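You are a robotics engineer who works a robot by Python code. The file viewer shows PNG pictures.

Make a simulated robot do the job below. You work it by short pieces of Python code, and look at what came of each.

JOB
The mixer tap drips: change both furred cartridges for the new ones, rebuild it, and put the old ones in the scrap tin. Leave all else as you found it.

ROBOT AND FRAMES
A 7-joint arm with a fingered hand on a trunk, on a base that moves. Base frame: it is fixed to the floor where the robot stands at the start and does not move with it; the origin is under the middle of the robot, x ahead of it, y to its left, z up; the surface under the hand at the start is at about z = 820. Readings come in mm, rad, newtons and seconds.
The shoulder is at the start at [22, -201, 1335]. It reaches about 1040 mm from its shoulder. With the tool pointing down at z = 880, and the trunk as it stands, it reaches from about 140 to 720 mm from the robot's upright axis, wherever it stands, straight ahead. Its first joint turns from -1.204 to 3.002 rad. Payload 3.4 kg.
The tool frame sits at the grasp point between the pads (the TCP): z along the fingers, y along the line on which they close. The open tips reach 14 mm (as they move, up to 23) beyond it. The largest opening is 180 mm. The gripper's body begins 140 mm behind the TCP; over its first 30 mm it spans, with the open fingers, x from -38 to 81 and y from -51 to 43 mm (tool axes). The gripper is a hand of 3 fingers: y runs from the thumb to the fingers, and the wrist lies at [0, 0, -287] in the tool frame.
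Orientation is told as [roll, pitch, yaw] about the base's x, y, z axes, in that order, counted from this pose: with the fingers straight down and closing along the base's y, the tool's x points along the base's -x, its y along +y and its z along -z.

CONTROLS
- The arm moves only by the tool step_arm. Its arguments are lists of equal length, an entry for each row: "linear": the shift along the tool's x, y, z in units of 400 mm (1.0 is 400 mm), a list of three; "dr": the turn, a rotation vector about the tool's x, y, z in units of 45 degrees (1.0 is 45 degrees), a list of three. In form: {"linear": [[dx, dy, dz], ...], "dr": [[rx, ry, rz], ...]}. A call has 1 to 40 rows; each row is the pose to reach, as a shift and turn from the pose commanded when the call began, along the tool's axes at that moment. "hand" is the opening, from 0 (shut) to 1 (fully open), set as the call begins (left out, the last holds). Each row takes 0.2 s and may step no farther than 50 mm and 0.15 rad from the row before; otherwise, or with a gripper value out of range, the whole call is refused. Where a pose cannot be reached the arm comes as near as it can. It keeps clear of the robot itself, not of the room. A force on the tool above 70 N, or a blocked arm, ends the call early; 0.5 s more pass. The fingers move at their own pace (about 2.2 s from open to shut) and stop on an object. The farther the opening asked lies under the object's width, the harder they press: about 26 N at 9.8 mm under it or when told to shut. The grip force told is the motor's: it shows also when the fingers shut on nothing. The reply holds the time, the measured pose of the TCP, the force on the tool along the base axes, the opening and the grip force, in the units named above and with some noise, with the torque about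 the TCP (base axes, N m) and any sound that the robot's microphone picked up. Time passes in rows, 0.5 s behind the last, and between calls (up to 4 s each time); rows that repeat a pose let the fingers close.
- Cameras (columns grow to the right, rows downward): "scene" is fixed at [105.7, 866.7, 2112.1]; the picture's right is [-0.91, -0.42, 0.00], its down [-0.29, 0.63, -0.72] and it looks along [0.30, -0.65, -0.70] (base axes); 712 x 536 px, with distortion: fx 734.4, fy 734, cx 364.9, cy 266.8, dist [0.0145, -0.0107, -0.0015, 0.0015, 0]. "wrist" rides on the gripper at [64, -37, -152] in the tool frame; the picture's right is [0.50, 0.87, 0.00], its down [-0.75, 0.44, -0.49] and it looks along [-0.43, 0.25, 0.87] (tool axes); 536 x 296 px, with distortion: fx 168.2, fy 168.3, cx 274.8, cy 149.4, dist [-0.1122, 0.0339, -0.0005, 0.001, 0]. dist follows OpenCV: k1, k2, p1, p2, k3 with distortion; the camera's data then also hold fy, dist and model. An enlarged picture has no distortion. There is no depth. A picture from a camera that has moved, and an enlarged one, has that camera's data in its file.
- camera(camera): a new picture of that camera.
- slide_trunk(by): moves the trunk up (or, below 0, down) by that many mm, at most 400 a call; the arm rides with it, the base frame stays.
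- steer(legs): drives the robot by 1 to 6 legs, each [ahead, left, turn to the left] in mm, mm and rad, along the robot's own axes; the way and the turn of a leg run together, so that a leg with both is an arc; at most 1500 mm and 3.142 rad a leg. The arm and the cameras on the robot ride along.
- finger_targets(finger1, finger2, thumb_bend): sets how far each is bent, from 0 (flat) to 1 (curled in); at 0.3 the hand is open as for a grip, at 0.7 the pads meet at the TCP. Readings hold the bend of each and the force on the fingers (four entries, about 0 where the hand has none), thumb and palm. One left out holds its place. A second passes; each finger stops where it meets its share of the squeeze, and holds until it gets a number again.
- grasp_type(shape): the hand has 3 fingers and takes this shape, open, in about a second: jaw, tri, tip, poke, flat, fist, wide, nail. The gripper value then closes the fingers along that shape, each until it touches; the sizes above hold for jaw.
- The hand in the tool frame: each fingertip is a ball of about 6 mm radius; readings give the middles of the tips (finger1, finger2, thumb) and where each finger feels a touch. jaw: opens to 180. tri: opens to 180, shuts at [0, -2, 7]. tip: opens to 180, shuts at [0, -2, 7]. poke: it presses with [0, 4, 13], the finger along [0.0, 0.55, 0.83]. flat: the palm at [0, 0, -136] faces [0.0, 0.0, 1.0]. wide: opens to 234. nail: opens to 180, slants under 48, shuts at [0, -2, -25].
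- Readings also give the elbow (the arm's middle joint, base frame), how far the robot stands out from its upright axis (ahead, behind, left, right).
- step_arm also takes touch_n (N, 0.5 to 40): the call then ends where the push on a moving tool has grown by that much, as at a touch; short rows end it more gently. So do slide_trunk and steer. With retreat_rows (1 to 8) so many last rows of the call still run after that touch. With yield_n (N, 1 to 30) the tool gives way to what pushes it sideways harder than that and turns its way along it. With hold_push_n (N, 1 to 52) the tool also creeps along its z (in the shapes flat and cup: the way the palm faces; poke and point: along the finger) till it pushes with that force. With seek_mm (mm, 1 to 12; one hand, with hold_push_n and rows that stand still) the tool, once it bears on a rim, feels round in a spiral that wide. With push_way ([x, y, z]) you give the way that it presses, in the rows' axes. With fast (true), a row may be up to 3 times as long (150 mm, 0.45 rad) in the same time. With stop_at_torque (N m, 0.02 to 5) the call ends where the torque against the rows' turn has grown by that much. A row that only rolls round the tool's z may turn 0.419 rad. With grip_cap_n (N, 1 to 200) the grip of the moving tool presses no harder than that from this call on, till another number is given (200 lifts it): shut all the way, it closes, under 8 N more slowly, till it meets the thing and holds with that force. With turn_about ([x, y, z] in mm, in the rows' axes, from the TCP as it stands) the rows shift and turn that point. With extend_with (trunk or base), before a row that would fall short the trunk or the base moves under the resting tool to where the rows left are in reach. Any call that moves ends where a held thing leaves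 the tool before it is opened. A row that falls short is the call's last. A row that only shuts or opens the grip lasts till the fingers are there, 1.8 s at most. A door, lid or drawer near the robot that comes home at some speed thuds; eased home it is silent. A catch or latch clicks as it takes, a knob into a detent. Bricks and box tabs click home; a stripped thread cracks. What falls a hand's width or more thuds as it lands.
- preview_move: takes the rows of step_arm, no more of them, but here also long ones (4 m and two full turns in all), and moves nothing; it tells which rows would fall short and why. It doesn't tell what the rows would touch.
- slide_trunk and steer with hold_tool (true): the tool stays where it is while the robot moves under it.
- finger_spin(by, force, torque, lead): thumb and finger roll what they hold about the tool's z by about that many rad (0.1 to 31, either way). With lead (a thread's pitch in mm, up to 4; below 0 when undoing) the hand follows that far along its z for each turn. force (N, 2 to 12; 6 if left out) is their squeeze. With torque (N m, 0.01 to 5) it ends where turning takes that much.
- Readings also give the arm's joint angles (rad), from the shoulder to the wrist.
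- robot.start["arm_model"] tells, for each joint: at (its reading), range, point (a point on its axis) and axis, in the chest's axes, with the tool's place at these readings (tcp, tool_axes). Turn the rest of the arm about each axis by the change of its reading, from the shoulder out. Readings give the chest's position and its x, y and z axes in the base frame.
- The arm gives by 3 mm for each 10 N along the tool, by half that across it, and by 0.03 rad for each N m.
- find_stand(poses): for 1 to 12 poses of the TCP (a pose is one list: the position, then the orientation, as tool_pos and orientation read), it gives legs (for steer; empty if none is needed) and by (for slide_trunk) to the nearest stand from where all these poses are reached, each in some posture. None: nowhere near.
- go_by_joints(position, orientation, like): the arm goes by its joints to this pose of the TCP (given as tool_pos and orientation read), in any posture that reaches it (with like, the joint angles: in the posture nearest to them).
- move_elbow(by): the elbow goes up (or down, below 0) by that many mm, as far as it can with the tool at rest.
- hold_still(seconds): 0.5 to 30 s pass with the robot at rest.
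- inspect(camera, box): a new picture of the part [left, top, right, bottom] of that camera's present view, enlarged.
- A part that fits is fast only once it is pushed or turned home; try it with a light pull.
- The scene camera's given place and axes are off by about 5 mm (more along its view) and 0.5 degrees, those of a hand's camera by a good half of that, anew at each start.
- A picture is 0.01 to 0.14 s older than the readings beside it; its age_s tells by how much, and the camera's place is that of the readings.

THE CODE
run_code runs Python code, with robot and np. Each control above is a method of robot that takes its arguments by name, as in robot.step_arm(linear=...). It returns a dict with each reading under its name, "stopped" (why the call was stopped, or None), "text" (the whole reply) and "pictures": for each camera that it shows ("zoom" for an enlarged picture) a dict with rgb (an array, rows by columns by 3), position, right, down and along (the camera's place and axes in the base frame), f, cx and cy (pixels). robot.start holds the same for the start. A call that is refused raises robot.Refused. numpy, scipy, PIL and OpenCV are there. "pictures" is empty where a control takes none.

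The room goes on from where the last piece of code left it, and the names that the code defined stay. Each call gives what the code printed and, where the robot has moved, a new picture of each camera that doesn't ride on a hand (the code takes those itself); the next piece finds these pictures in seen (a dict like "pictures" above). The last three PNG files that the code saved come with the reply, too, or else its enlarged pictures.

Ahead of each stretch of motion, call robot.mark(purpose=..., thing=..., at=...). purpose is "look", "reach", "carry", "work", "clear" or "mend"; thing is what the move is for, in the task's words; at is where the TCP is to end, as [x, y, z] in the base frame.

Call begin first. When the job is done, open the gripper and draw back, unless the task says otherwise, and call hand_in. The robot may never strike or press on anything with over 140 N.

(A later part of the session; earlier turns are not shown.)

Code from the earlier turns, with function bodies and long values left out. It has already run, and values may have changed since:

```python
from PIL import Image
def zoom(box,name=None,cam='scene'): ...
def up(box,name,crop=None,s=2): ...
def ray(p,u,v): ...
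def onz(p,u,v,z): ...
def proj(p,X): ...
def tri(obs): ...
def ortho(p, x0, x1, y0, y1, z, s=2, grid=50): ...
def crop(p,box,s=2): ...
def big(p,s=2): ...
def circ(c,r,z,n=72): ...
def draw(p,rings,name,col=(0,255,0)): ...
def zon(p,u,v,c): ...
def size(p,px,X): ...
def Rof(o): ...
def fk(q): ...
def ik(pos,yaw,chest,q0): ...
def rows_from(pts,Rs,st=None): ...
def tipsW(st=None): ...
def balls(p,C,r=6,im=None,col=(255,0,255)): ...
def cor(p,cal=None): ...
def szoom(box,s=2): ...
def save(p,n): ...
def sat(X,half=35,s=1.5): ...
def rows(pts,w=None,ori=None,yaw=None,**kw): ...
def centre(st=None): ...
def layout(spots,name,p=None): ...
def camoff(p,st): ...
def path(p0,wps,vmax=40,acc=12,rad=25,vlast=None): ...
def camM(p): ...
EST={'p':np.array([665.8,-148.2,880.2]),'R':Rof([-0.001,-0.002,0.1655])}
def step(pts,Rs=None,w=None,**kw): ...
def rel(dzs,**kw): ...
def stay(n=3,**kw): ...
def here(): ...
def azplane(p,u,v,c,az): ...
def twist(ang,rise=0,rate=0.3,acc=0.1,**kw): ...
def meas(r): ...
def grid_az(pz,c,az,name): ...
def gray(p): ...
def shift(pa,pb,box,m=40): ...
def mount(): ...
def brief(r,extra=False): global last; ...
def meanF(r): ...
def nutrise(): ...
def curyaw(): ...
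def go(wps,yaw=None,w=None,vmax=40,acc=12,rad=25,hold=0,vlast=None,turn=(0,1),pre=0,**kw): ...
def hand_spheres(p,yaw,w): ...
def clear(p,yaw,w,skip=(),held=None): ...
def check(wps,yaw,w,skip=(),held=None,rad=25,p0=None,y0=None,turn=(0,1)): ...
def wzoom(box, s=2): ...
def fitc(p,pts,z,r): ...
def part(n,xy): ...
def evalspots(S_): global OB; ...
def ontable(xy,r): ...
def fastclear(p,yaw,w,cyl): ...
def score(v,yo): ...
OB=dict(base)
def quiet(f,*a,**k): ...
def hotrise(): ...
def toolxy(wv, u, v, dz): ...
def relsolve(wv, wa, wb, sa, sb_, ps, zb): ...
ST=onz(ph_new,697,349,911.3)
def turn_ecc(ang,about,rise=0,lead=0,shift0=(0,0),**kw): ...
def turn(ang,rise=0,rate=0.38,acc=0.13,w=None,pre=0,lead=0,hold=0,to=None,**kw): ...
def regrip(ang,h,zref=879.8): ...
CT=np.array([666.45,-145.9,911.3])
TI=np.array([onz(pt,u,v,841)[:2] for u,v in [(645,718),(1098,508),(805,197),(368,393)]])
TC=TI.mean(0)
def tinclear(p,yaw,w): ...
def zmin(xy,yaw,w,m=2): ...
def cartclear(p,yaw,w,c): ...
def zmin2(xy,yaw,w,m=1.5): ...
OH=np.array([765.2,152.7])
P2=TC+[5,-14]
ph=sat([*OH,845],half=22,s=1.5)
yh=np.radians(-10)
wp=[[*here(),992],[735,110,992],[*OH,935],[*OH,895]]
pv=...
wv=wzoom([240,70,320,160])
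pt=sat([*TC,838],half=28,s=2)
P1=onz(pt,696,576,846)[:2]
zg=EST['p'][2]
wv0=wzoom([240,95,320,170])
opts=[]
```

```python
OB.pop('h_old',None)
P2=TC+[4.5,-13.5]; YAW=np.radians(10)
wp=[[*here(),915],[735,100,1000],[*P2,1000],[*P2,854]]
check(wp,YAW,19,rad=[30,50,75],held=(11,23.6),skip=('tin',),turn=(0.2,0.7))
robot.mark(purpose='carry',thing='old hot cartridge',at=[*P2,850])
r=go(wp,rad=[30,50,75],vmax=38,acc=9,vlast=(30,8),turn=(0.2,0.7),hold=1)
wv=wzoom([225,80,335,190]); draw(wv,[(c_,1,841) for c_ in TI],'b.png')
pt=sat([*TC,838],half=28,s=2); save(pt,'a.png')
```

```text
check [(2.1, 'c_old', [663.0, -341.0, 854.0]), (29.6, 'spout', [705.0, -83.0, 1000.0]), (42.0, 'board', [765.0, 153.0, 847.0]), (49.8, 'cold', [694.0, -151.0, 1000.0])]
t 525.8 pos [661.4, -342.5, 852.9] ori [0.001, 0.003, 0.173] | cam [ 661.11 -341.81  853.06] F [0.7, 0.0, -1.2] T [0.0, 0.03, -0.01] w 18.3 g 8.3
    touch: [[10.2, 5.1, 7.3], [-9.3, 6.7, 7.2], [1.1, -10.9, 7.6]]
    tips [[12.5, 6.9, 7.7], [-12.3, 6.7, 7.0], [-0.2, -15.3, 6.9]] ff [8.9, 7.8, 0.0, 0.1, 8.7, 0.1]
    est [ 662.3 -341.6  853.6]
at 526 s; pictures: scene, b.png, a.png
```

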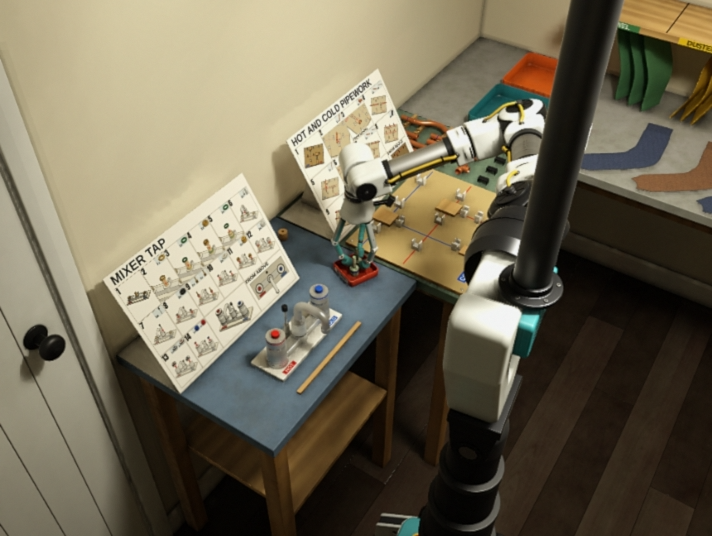

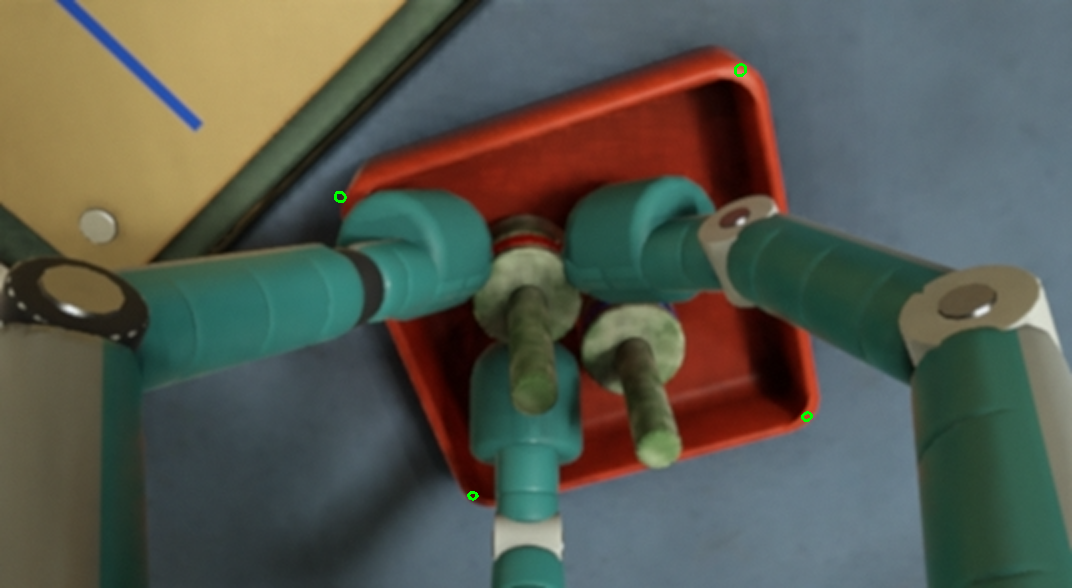

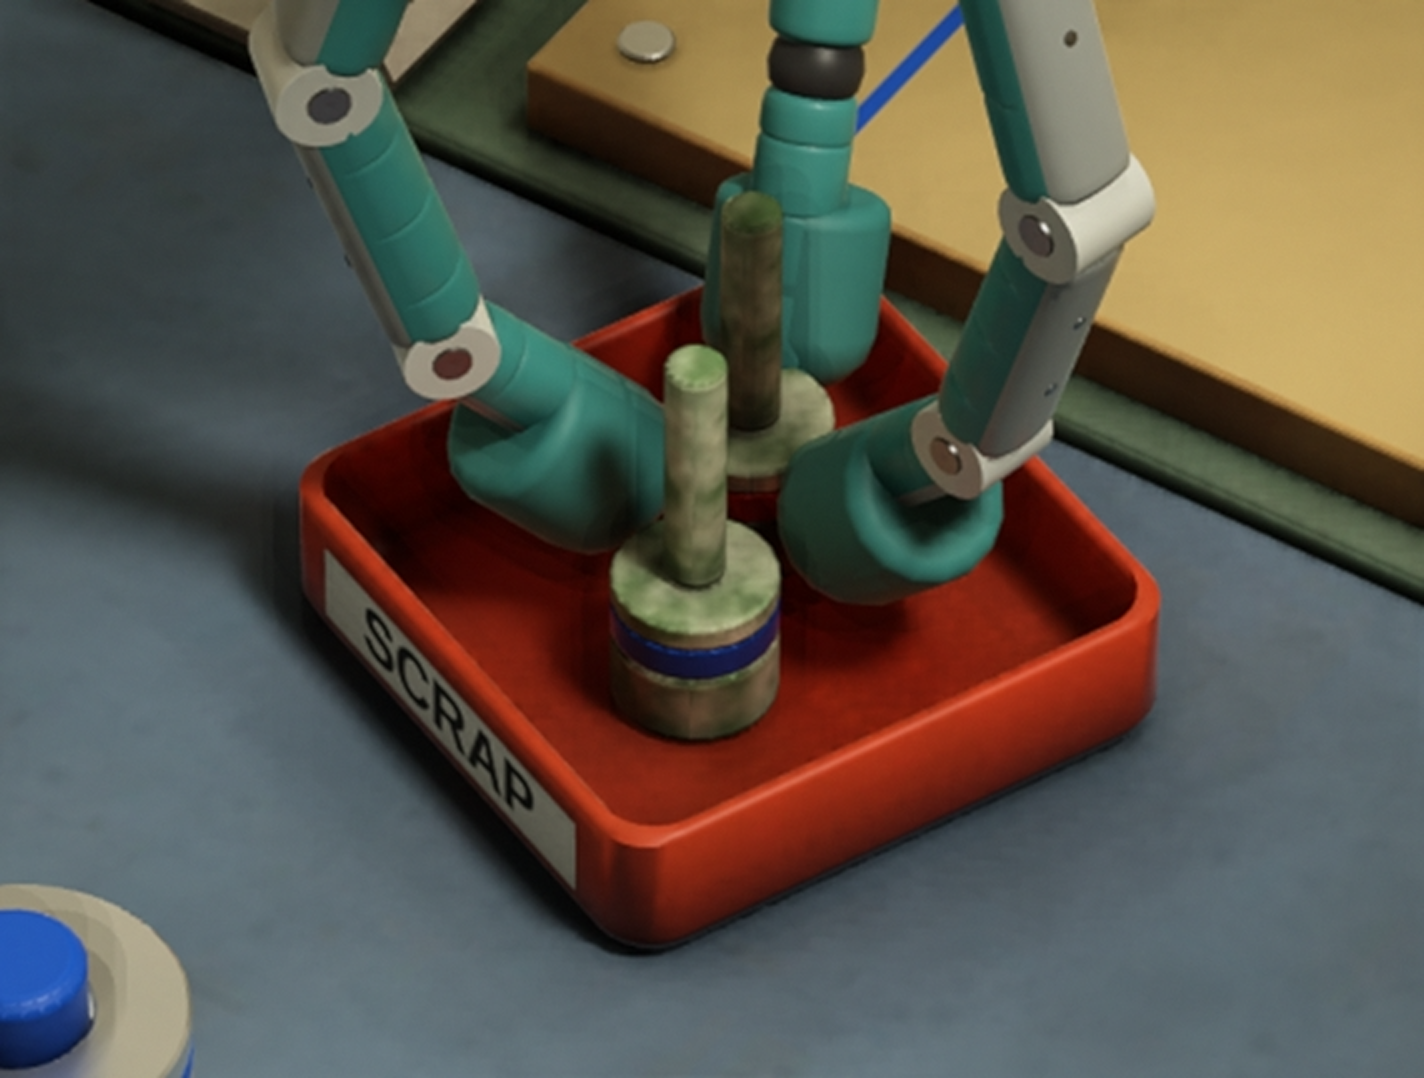

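```python
r=rel([[0.5,0.5,-1.2],[0.9,0.8,-2.4],[0.9,0.8,-3.4],[0.9,0.8,-4.2],[0.9,0.8,-5]],touch_n=2)
robot.mark(purpose='clear',thing='old hot cartridge',at=[*here(),850])
r=stay(2,w=26)
wv=wzoom([225,80,335,190]); save(wv,'b.png')
pt=sat([*TC,838],half=28,s=2); save(pt,'a.png')
```

```text
t 526.9 pos [662.8, -341.7, 850.1] ori [0.001, 0.003, 0.175] | cam [ 661.55 -341.42  849.51] F [-0.1, 1.1, 0.8] T [0.01, 0.0, 0.0] w 19.1 g 9.0
    touch: [[9.4, 4.4, 6.6], [-8.7, 6.8, 6.7], [0.8, -10.7, 5.5]]
    tips [[12.5, 6.9, 7.7], [-12.3, 6.7, 7.0], [-0.3, -14.2, 6.2]] ff [9.0, 7.5, 0.0, 0.0, 8.6, 0.0]
    est [ 662.9 -341.1  849. ]
t 528.2 pos [662.7, -341.7, 848.3] ori [0.001, 0.003, 0.175] | cam [ 663.54 -341.87  848.41] F [0.5, -0.4, 0.3] T [-0.01, 0.01, -0.01] w 26.1 g 0.0
    mean force: [0.04, 0.11, 0.72]
    tips [[16.1, 10.0, 7.3], [-16.7, 9.8, 6.6], [0.2, -18.5, 7.1]] ff [0.1, 0.1, 0.0, 0.0, 0.0, 0.0]
    est [ 663.  -341.3  848.8]
at 528 s; pictures: scene, b.png, a.png
```

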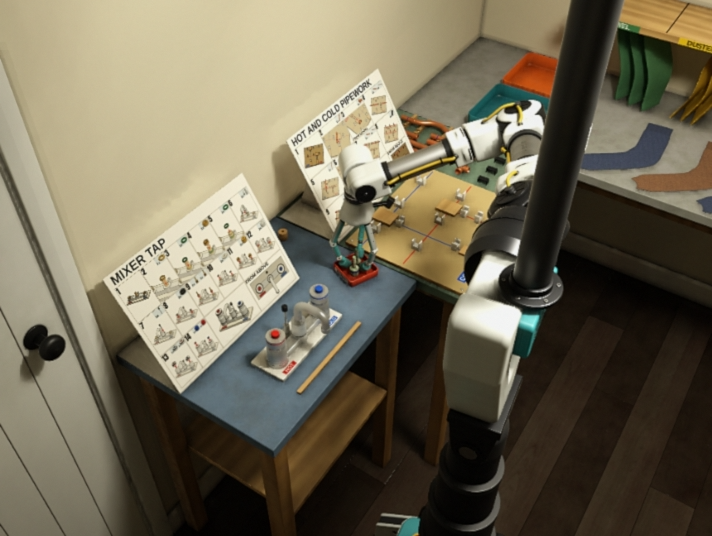

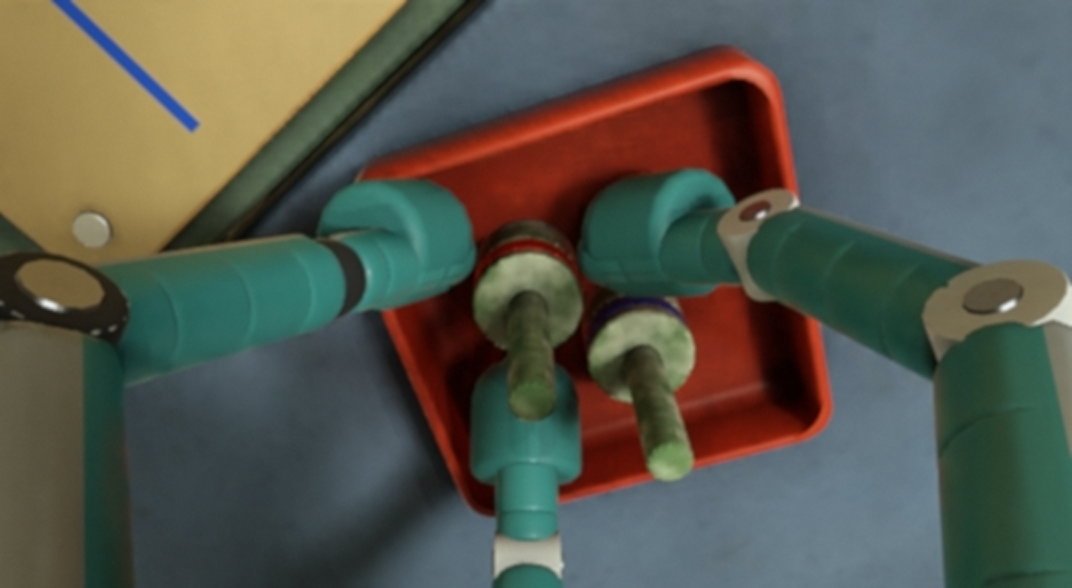

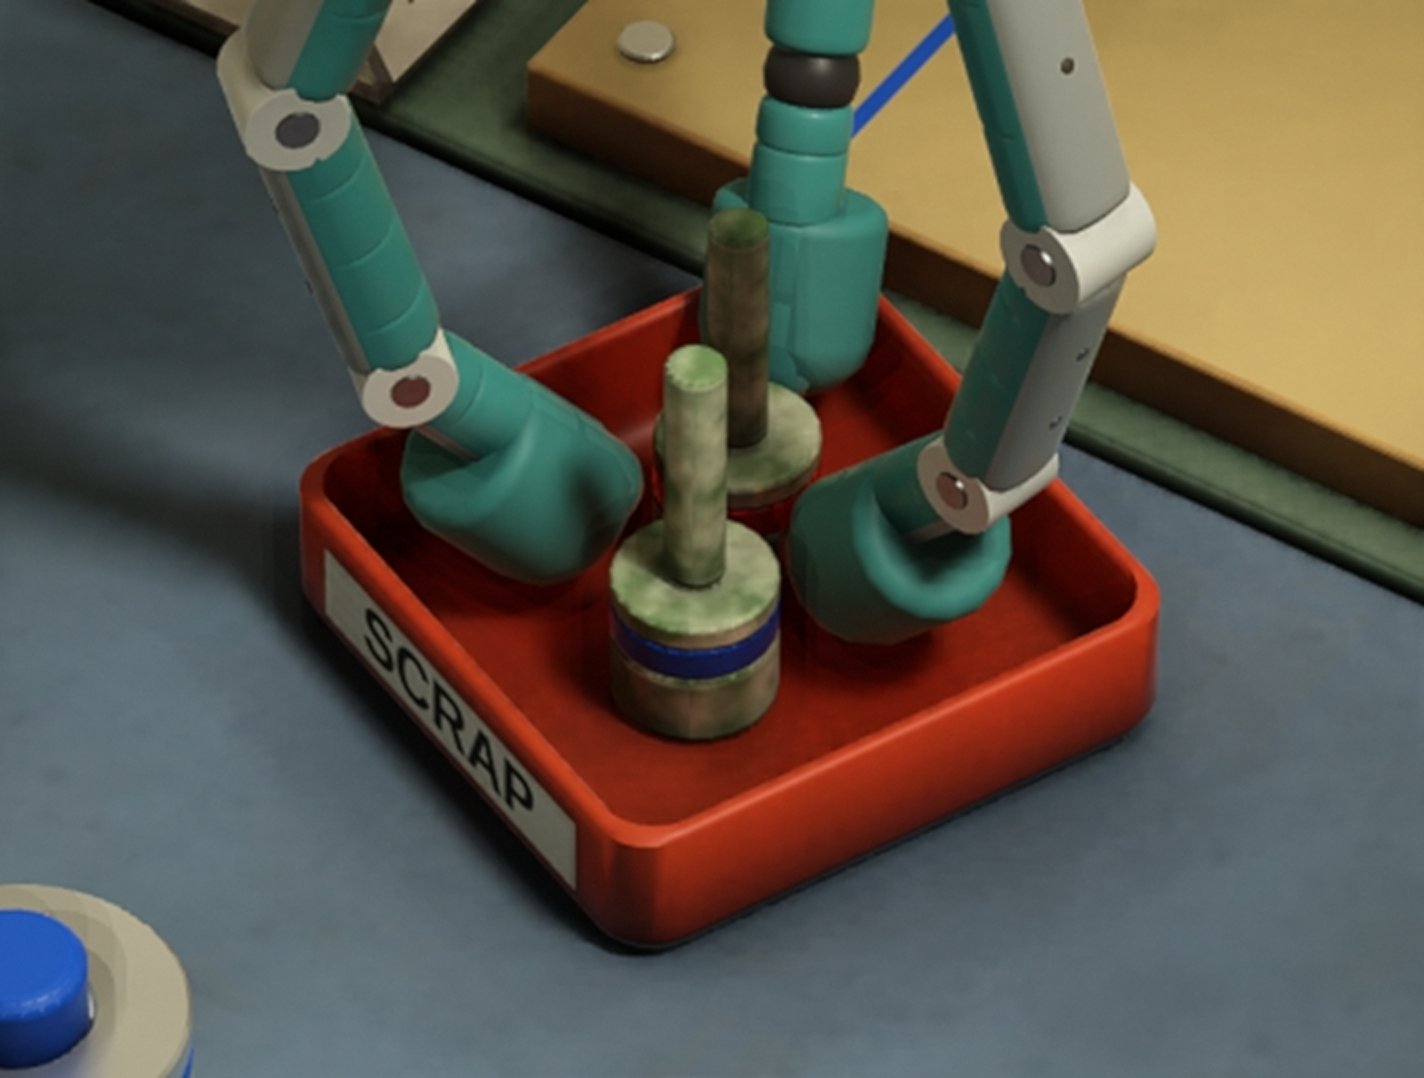

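```python
END=[600,-300,1030]
robot.mark(purpose='clear',thing='scrap tin',at=END)
r=quiet(go,[[*here(),920]],vmax=26,acc=7)
r=go([[*here(),975],END],w=120,rad=40,vmax=34,acc=10)
pw=szoom([215,235,425,410],2); save(pw,'a.png')
pt=sat([*TC,838],half=28,s=1.5); save(pt,'b.png')
pa=sat([678,-66,885],half=50,s=2); draw(pa,[(CT[:2],21,919),(CT[:2],9,927.5),(ST[:2],21,919),(ST[:2],9,927.5)],'c.png')
```

```text
t 530.0 [663.1, -340.3, 919.5] yaw 0.175 F [-1.   0.3  0.4] Tz 0.01 w 25.9 g 0.0 []
t 532.2 pos [598.5, -300.0, 1029.7] ori [-0.001, 0.001, 0.175] | cam [ 599.05 -301.17 1029.37] F [0.5, 0.1, 0.9] T [0.02, -0.01, 0.01] w 120.9 g 0.1
    tips [[57.3, 32.6, 6.7], [-57.3, 32.7, 7.5], [-0.1, -65.3, 8.2]] ff [0.0, 0.0, 0.0, 0.0, 0.0, 0.0]
    est [ 599.6 -300.2 1029.8]
at 532 s; pictures: scene, a.png, b.png, c.png
```

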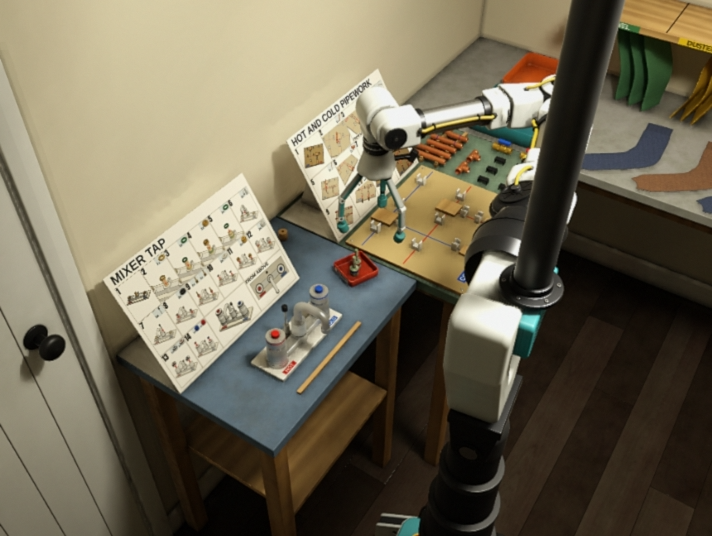

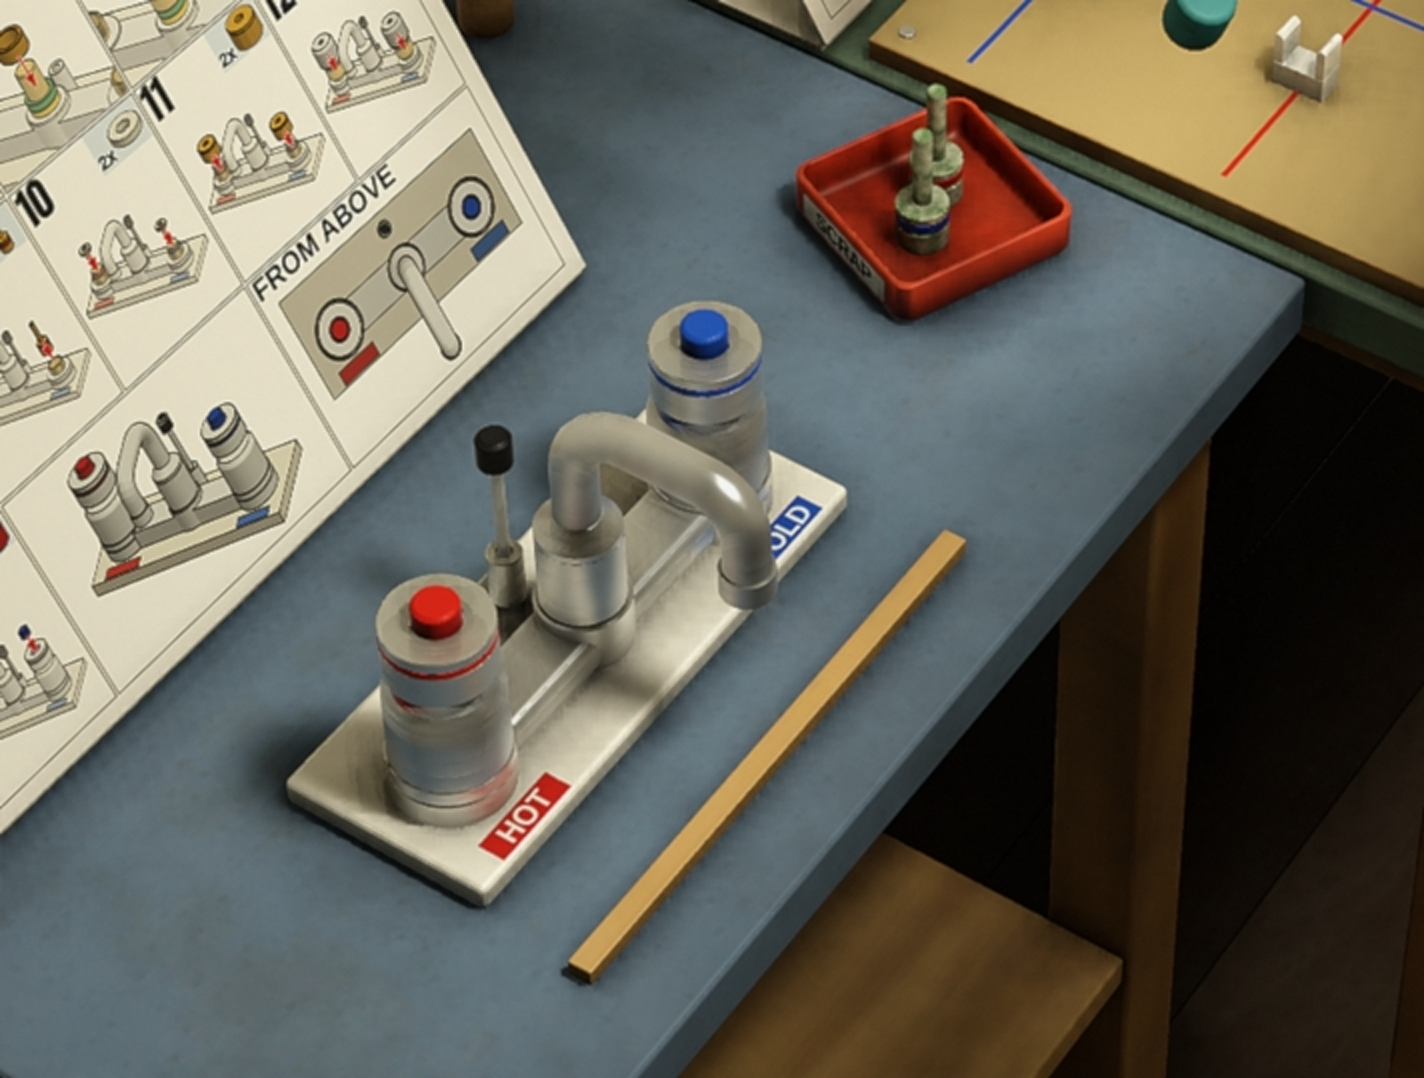

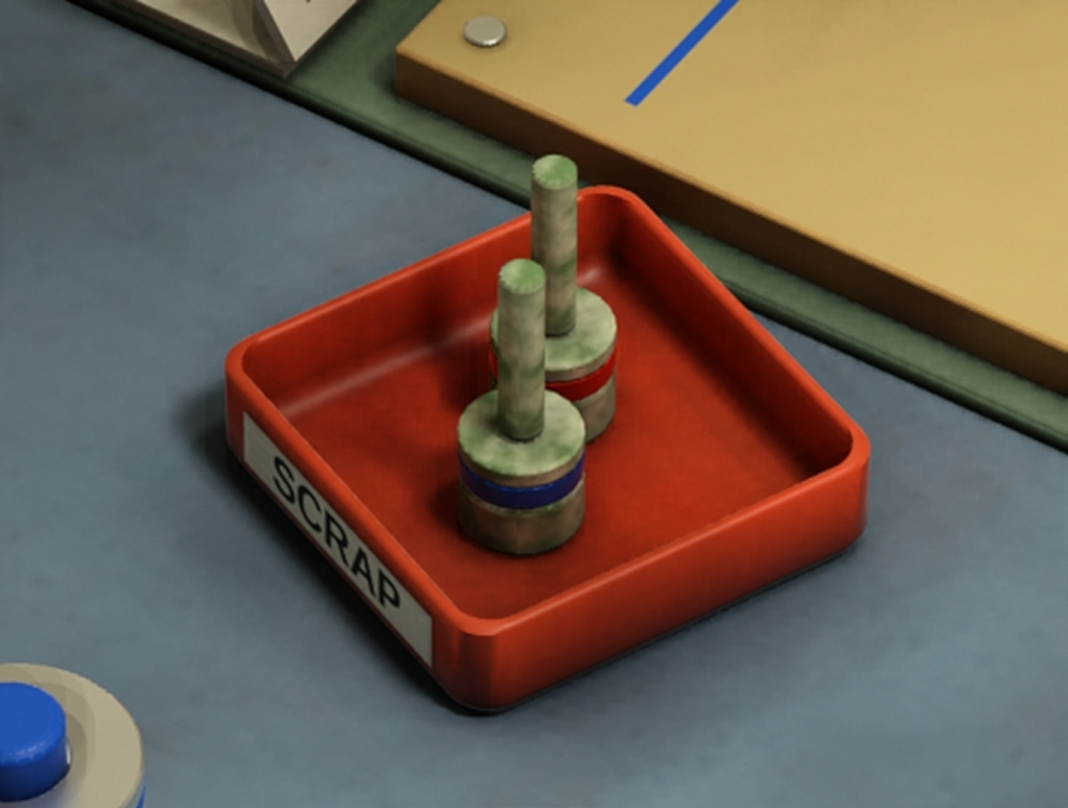

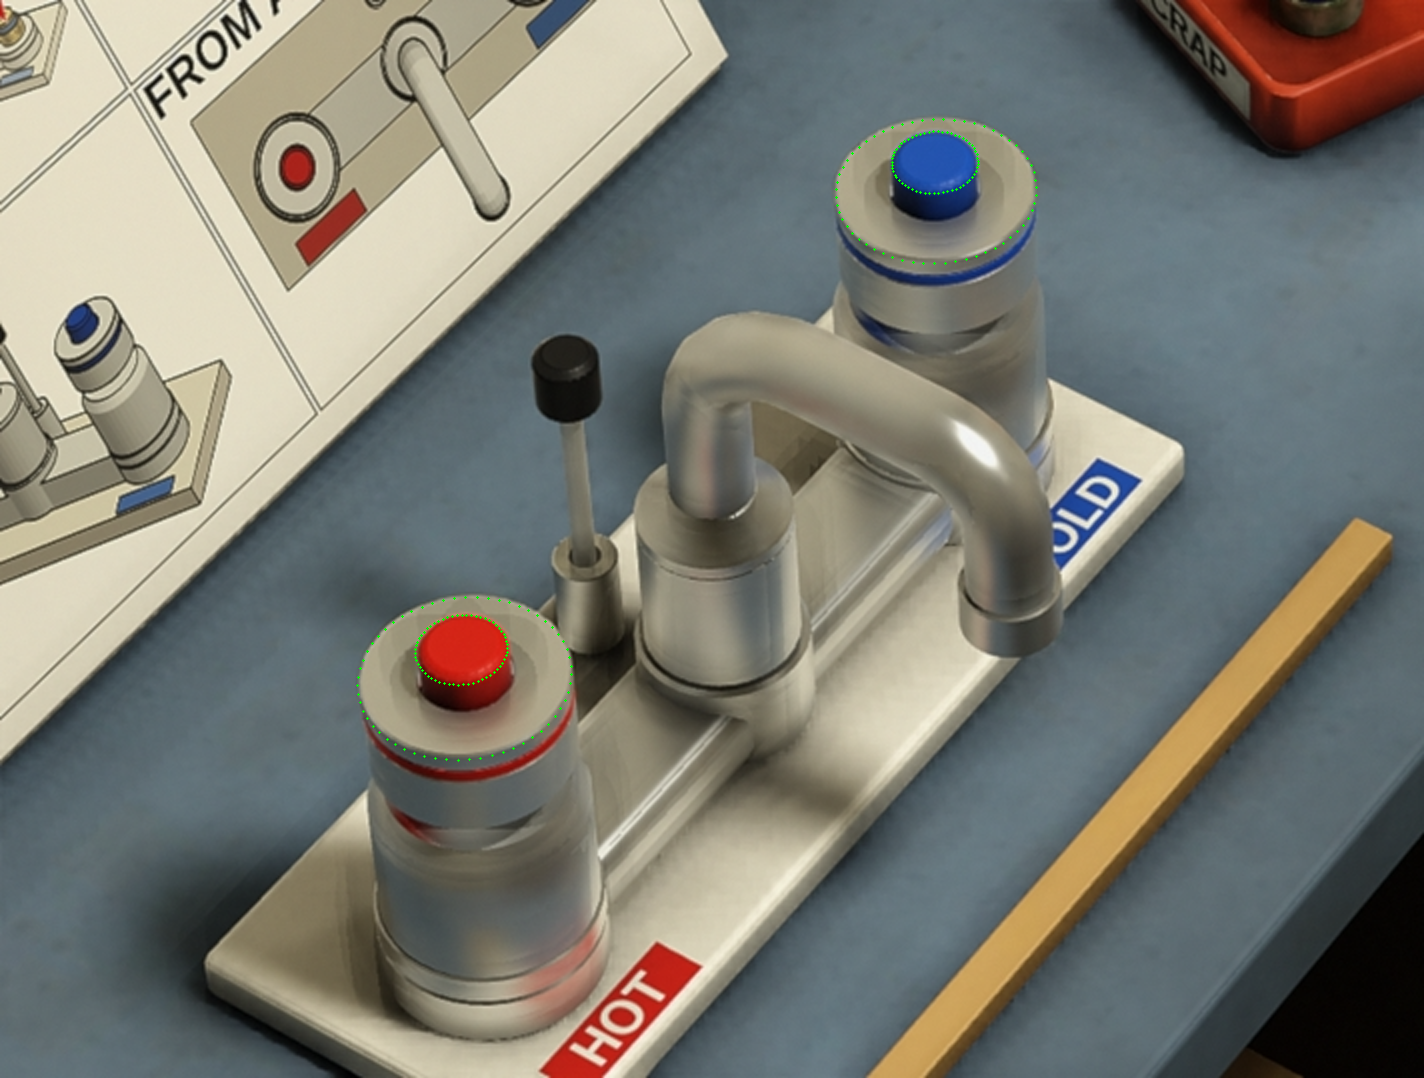

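```python
p=robot.camera(camera='scene')['pictures']['scene']
s0=robot.start['pictures']['scene']['rgb']
box=(90,160,440,460)
A=Image.fromarray(s0).crop(box).resize((700,600),Image.LANCZOS); B=Image.fromarray(p['rgb']).crop(box).resize((700,600),Image.LANCZOS)
im=Image.new('RGB',(1400,600)); im.paste(A,(0,0)); im.paste(B,(700,0)); im.save('a.png')
box=(255,275,345,365)
A=Image.fromarray(s0).crop(box).resize((720,720),Image.BICUBIC); B=Image.fromarray(p['rgb']).crop(box).resize((720,720),Image.BICUBIC)
im=Image.new('RGB',(1440,720)); im.paste(A,(0,0)); im.paste(B,(720,0)); im.save('b.png')
def cen(img,ch,box):
    a=img[box[1]:box[3],box[0]:box[2]].astype(float); o=[i for i in range(3) if i!=ch]
    w_=np.clip(a[...,ch]/(a.sum(2)+1)-0.45,0,None); yy,xx=np.mgrid[box[1]:box[3],box[0]:box[2]]
    return round((w_*xx).sum()/w_.sum(),2),round((w_*yy).sum()/w_.sum(),2)
print('red cap',cen(s0,0,(268,327,282,339)),cen(p['rgb'],0,(268,327,282,339)))
print('blue cap',cen(s0,2,(313,283,326,295)),cen(p['rgb'],2,(313,283,326,295)))
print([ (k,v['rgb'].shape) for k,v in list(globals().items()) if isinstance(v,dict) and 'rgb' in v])
```

```text
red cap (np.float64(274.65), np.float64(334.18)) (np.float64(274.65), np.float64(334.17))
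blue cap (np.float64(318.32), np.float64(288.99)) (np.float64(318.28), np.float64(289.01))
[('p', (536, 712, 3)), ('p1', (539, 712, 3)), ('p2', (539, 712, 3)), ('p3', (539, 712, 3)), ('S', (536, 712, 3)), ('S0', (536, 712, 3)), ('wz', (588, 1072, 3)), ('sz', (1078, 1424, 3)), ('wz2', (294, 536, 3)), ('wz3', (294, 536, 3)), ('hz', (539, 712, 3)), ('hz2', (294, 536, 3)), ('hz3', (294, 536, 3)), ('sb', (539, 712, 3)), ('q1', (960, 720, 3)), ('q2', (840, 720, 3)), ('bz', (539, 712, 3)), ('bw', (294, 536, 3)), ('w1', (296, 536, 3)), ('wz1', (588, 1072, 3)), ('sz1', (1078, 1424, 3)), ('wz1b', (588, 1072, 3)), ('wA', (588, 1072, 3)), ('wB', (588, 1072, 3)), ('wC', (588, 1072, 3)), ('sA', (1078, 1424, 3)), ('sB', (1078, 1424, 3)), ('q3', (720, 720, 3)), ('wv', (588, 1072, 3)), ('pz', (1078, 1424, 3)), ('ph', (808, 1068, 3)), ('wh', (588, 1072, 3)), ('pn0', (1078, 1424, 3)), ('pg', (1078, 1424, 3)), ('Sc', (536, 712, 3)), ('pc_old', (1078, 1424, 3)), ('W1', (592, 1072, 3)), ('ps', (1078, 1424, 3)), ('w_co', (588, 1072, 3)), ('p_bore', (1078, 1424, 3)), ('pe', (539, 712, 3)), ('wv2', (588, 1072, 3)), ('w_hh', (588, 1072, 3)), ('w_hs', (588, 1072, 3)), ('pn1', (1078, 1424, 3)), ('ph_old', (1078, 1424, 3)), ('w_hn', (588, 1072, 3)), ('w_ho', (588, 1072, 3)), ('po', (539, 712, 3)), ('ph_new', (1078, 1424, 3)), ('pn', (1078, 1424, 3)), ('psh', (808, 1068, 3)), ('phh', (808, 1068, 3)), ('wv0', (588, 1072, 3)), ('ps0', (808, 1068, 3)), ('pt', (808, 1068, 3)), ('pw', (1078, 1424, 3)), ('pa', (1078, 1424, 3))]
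at 532 s; pictures: a.png, b.png
```

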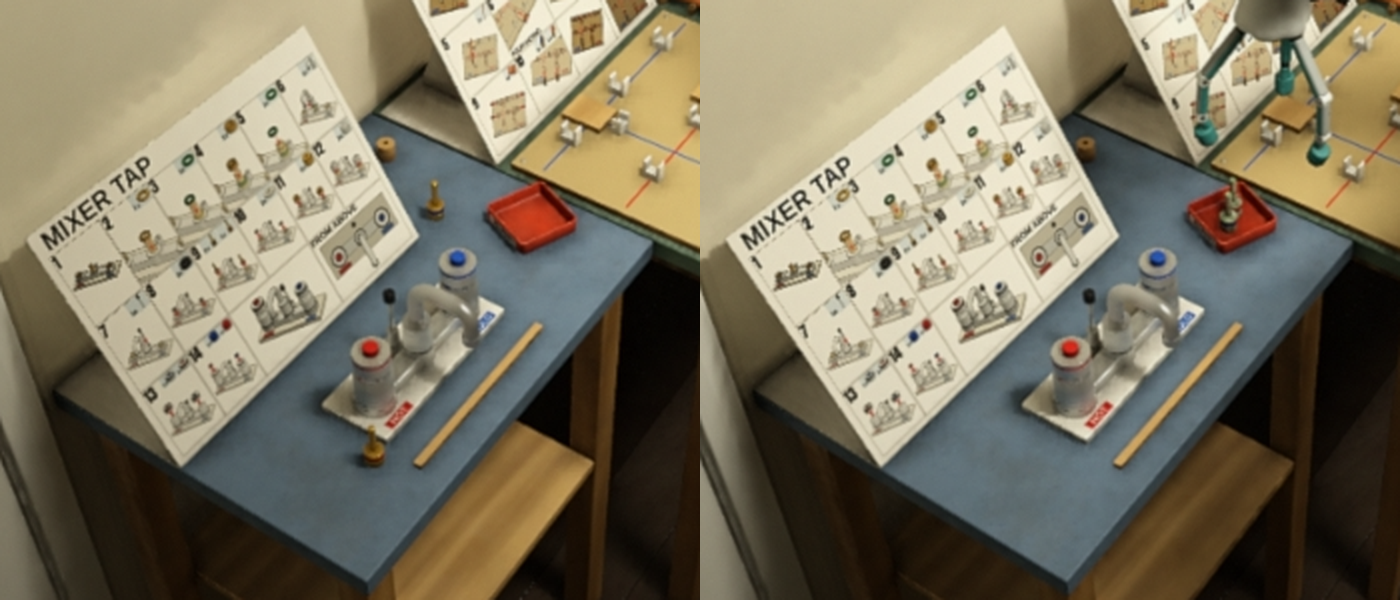

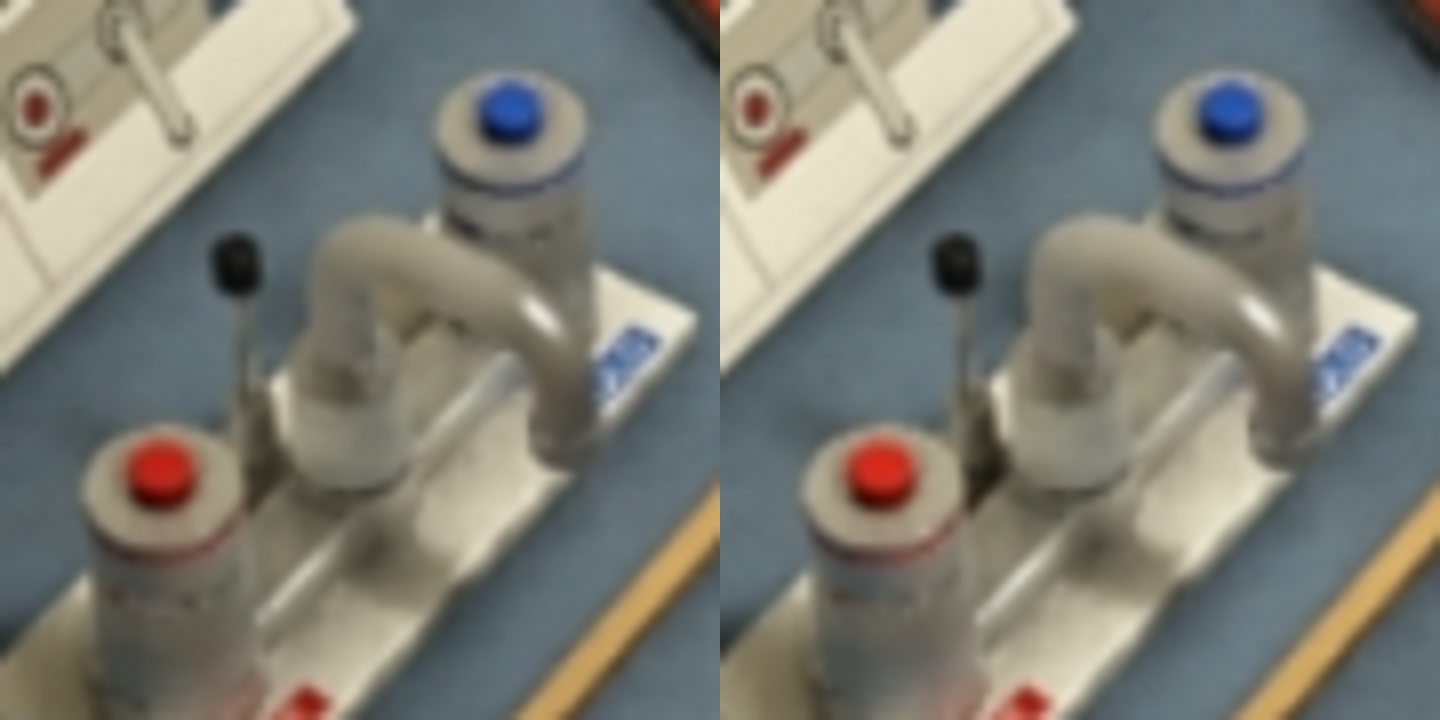

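Request:
hand_in()

```text
Handed in.
```

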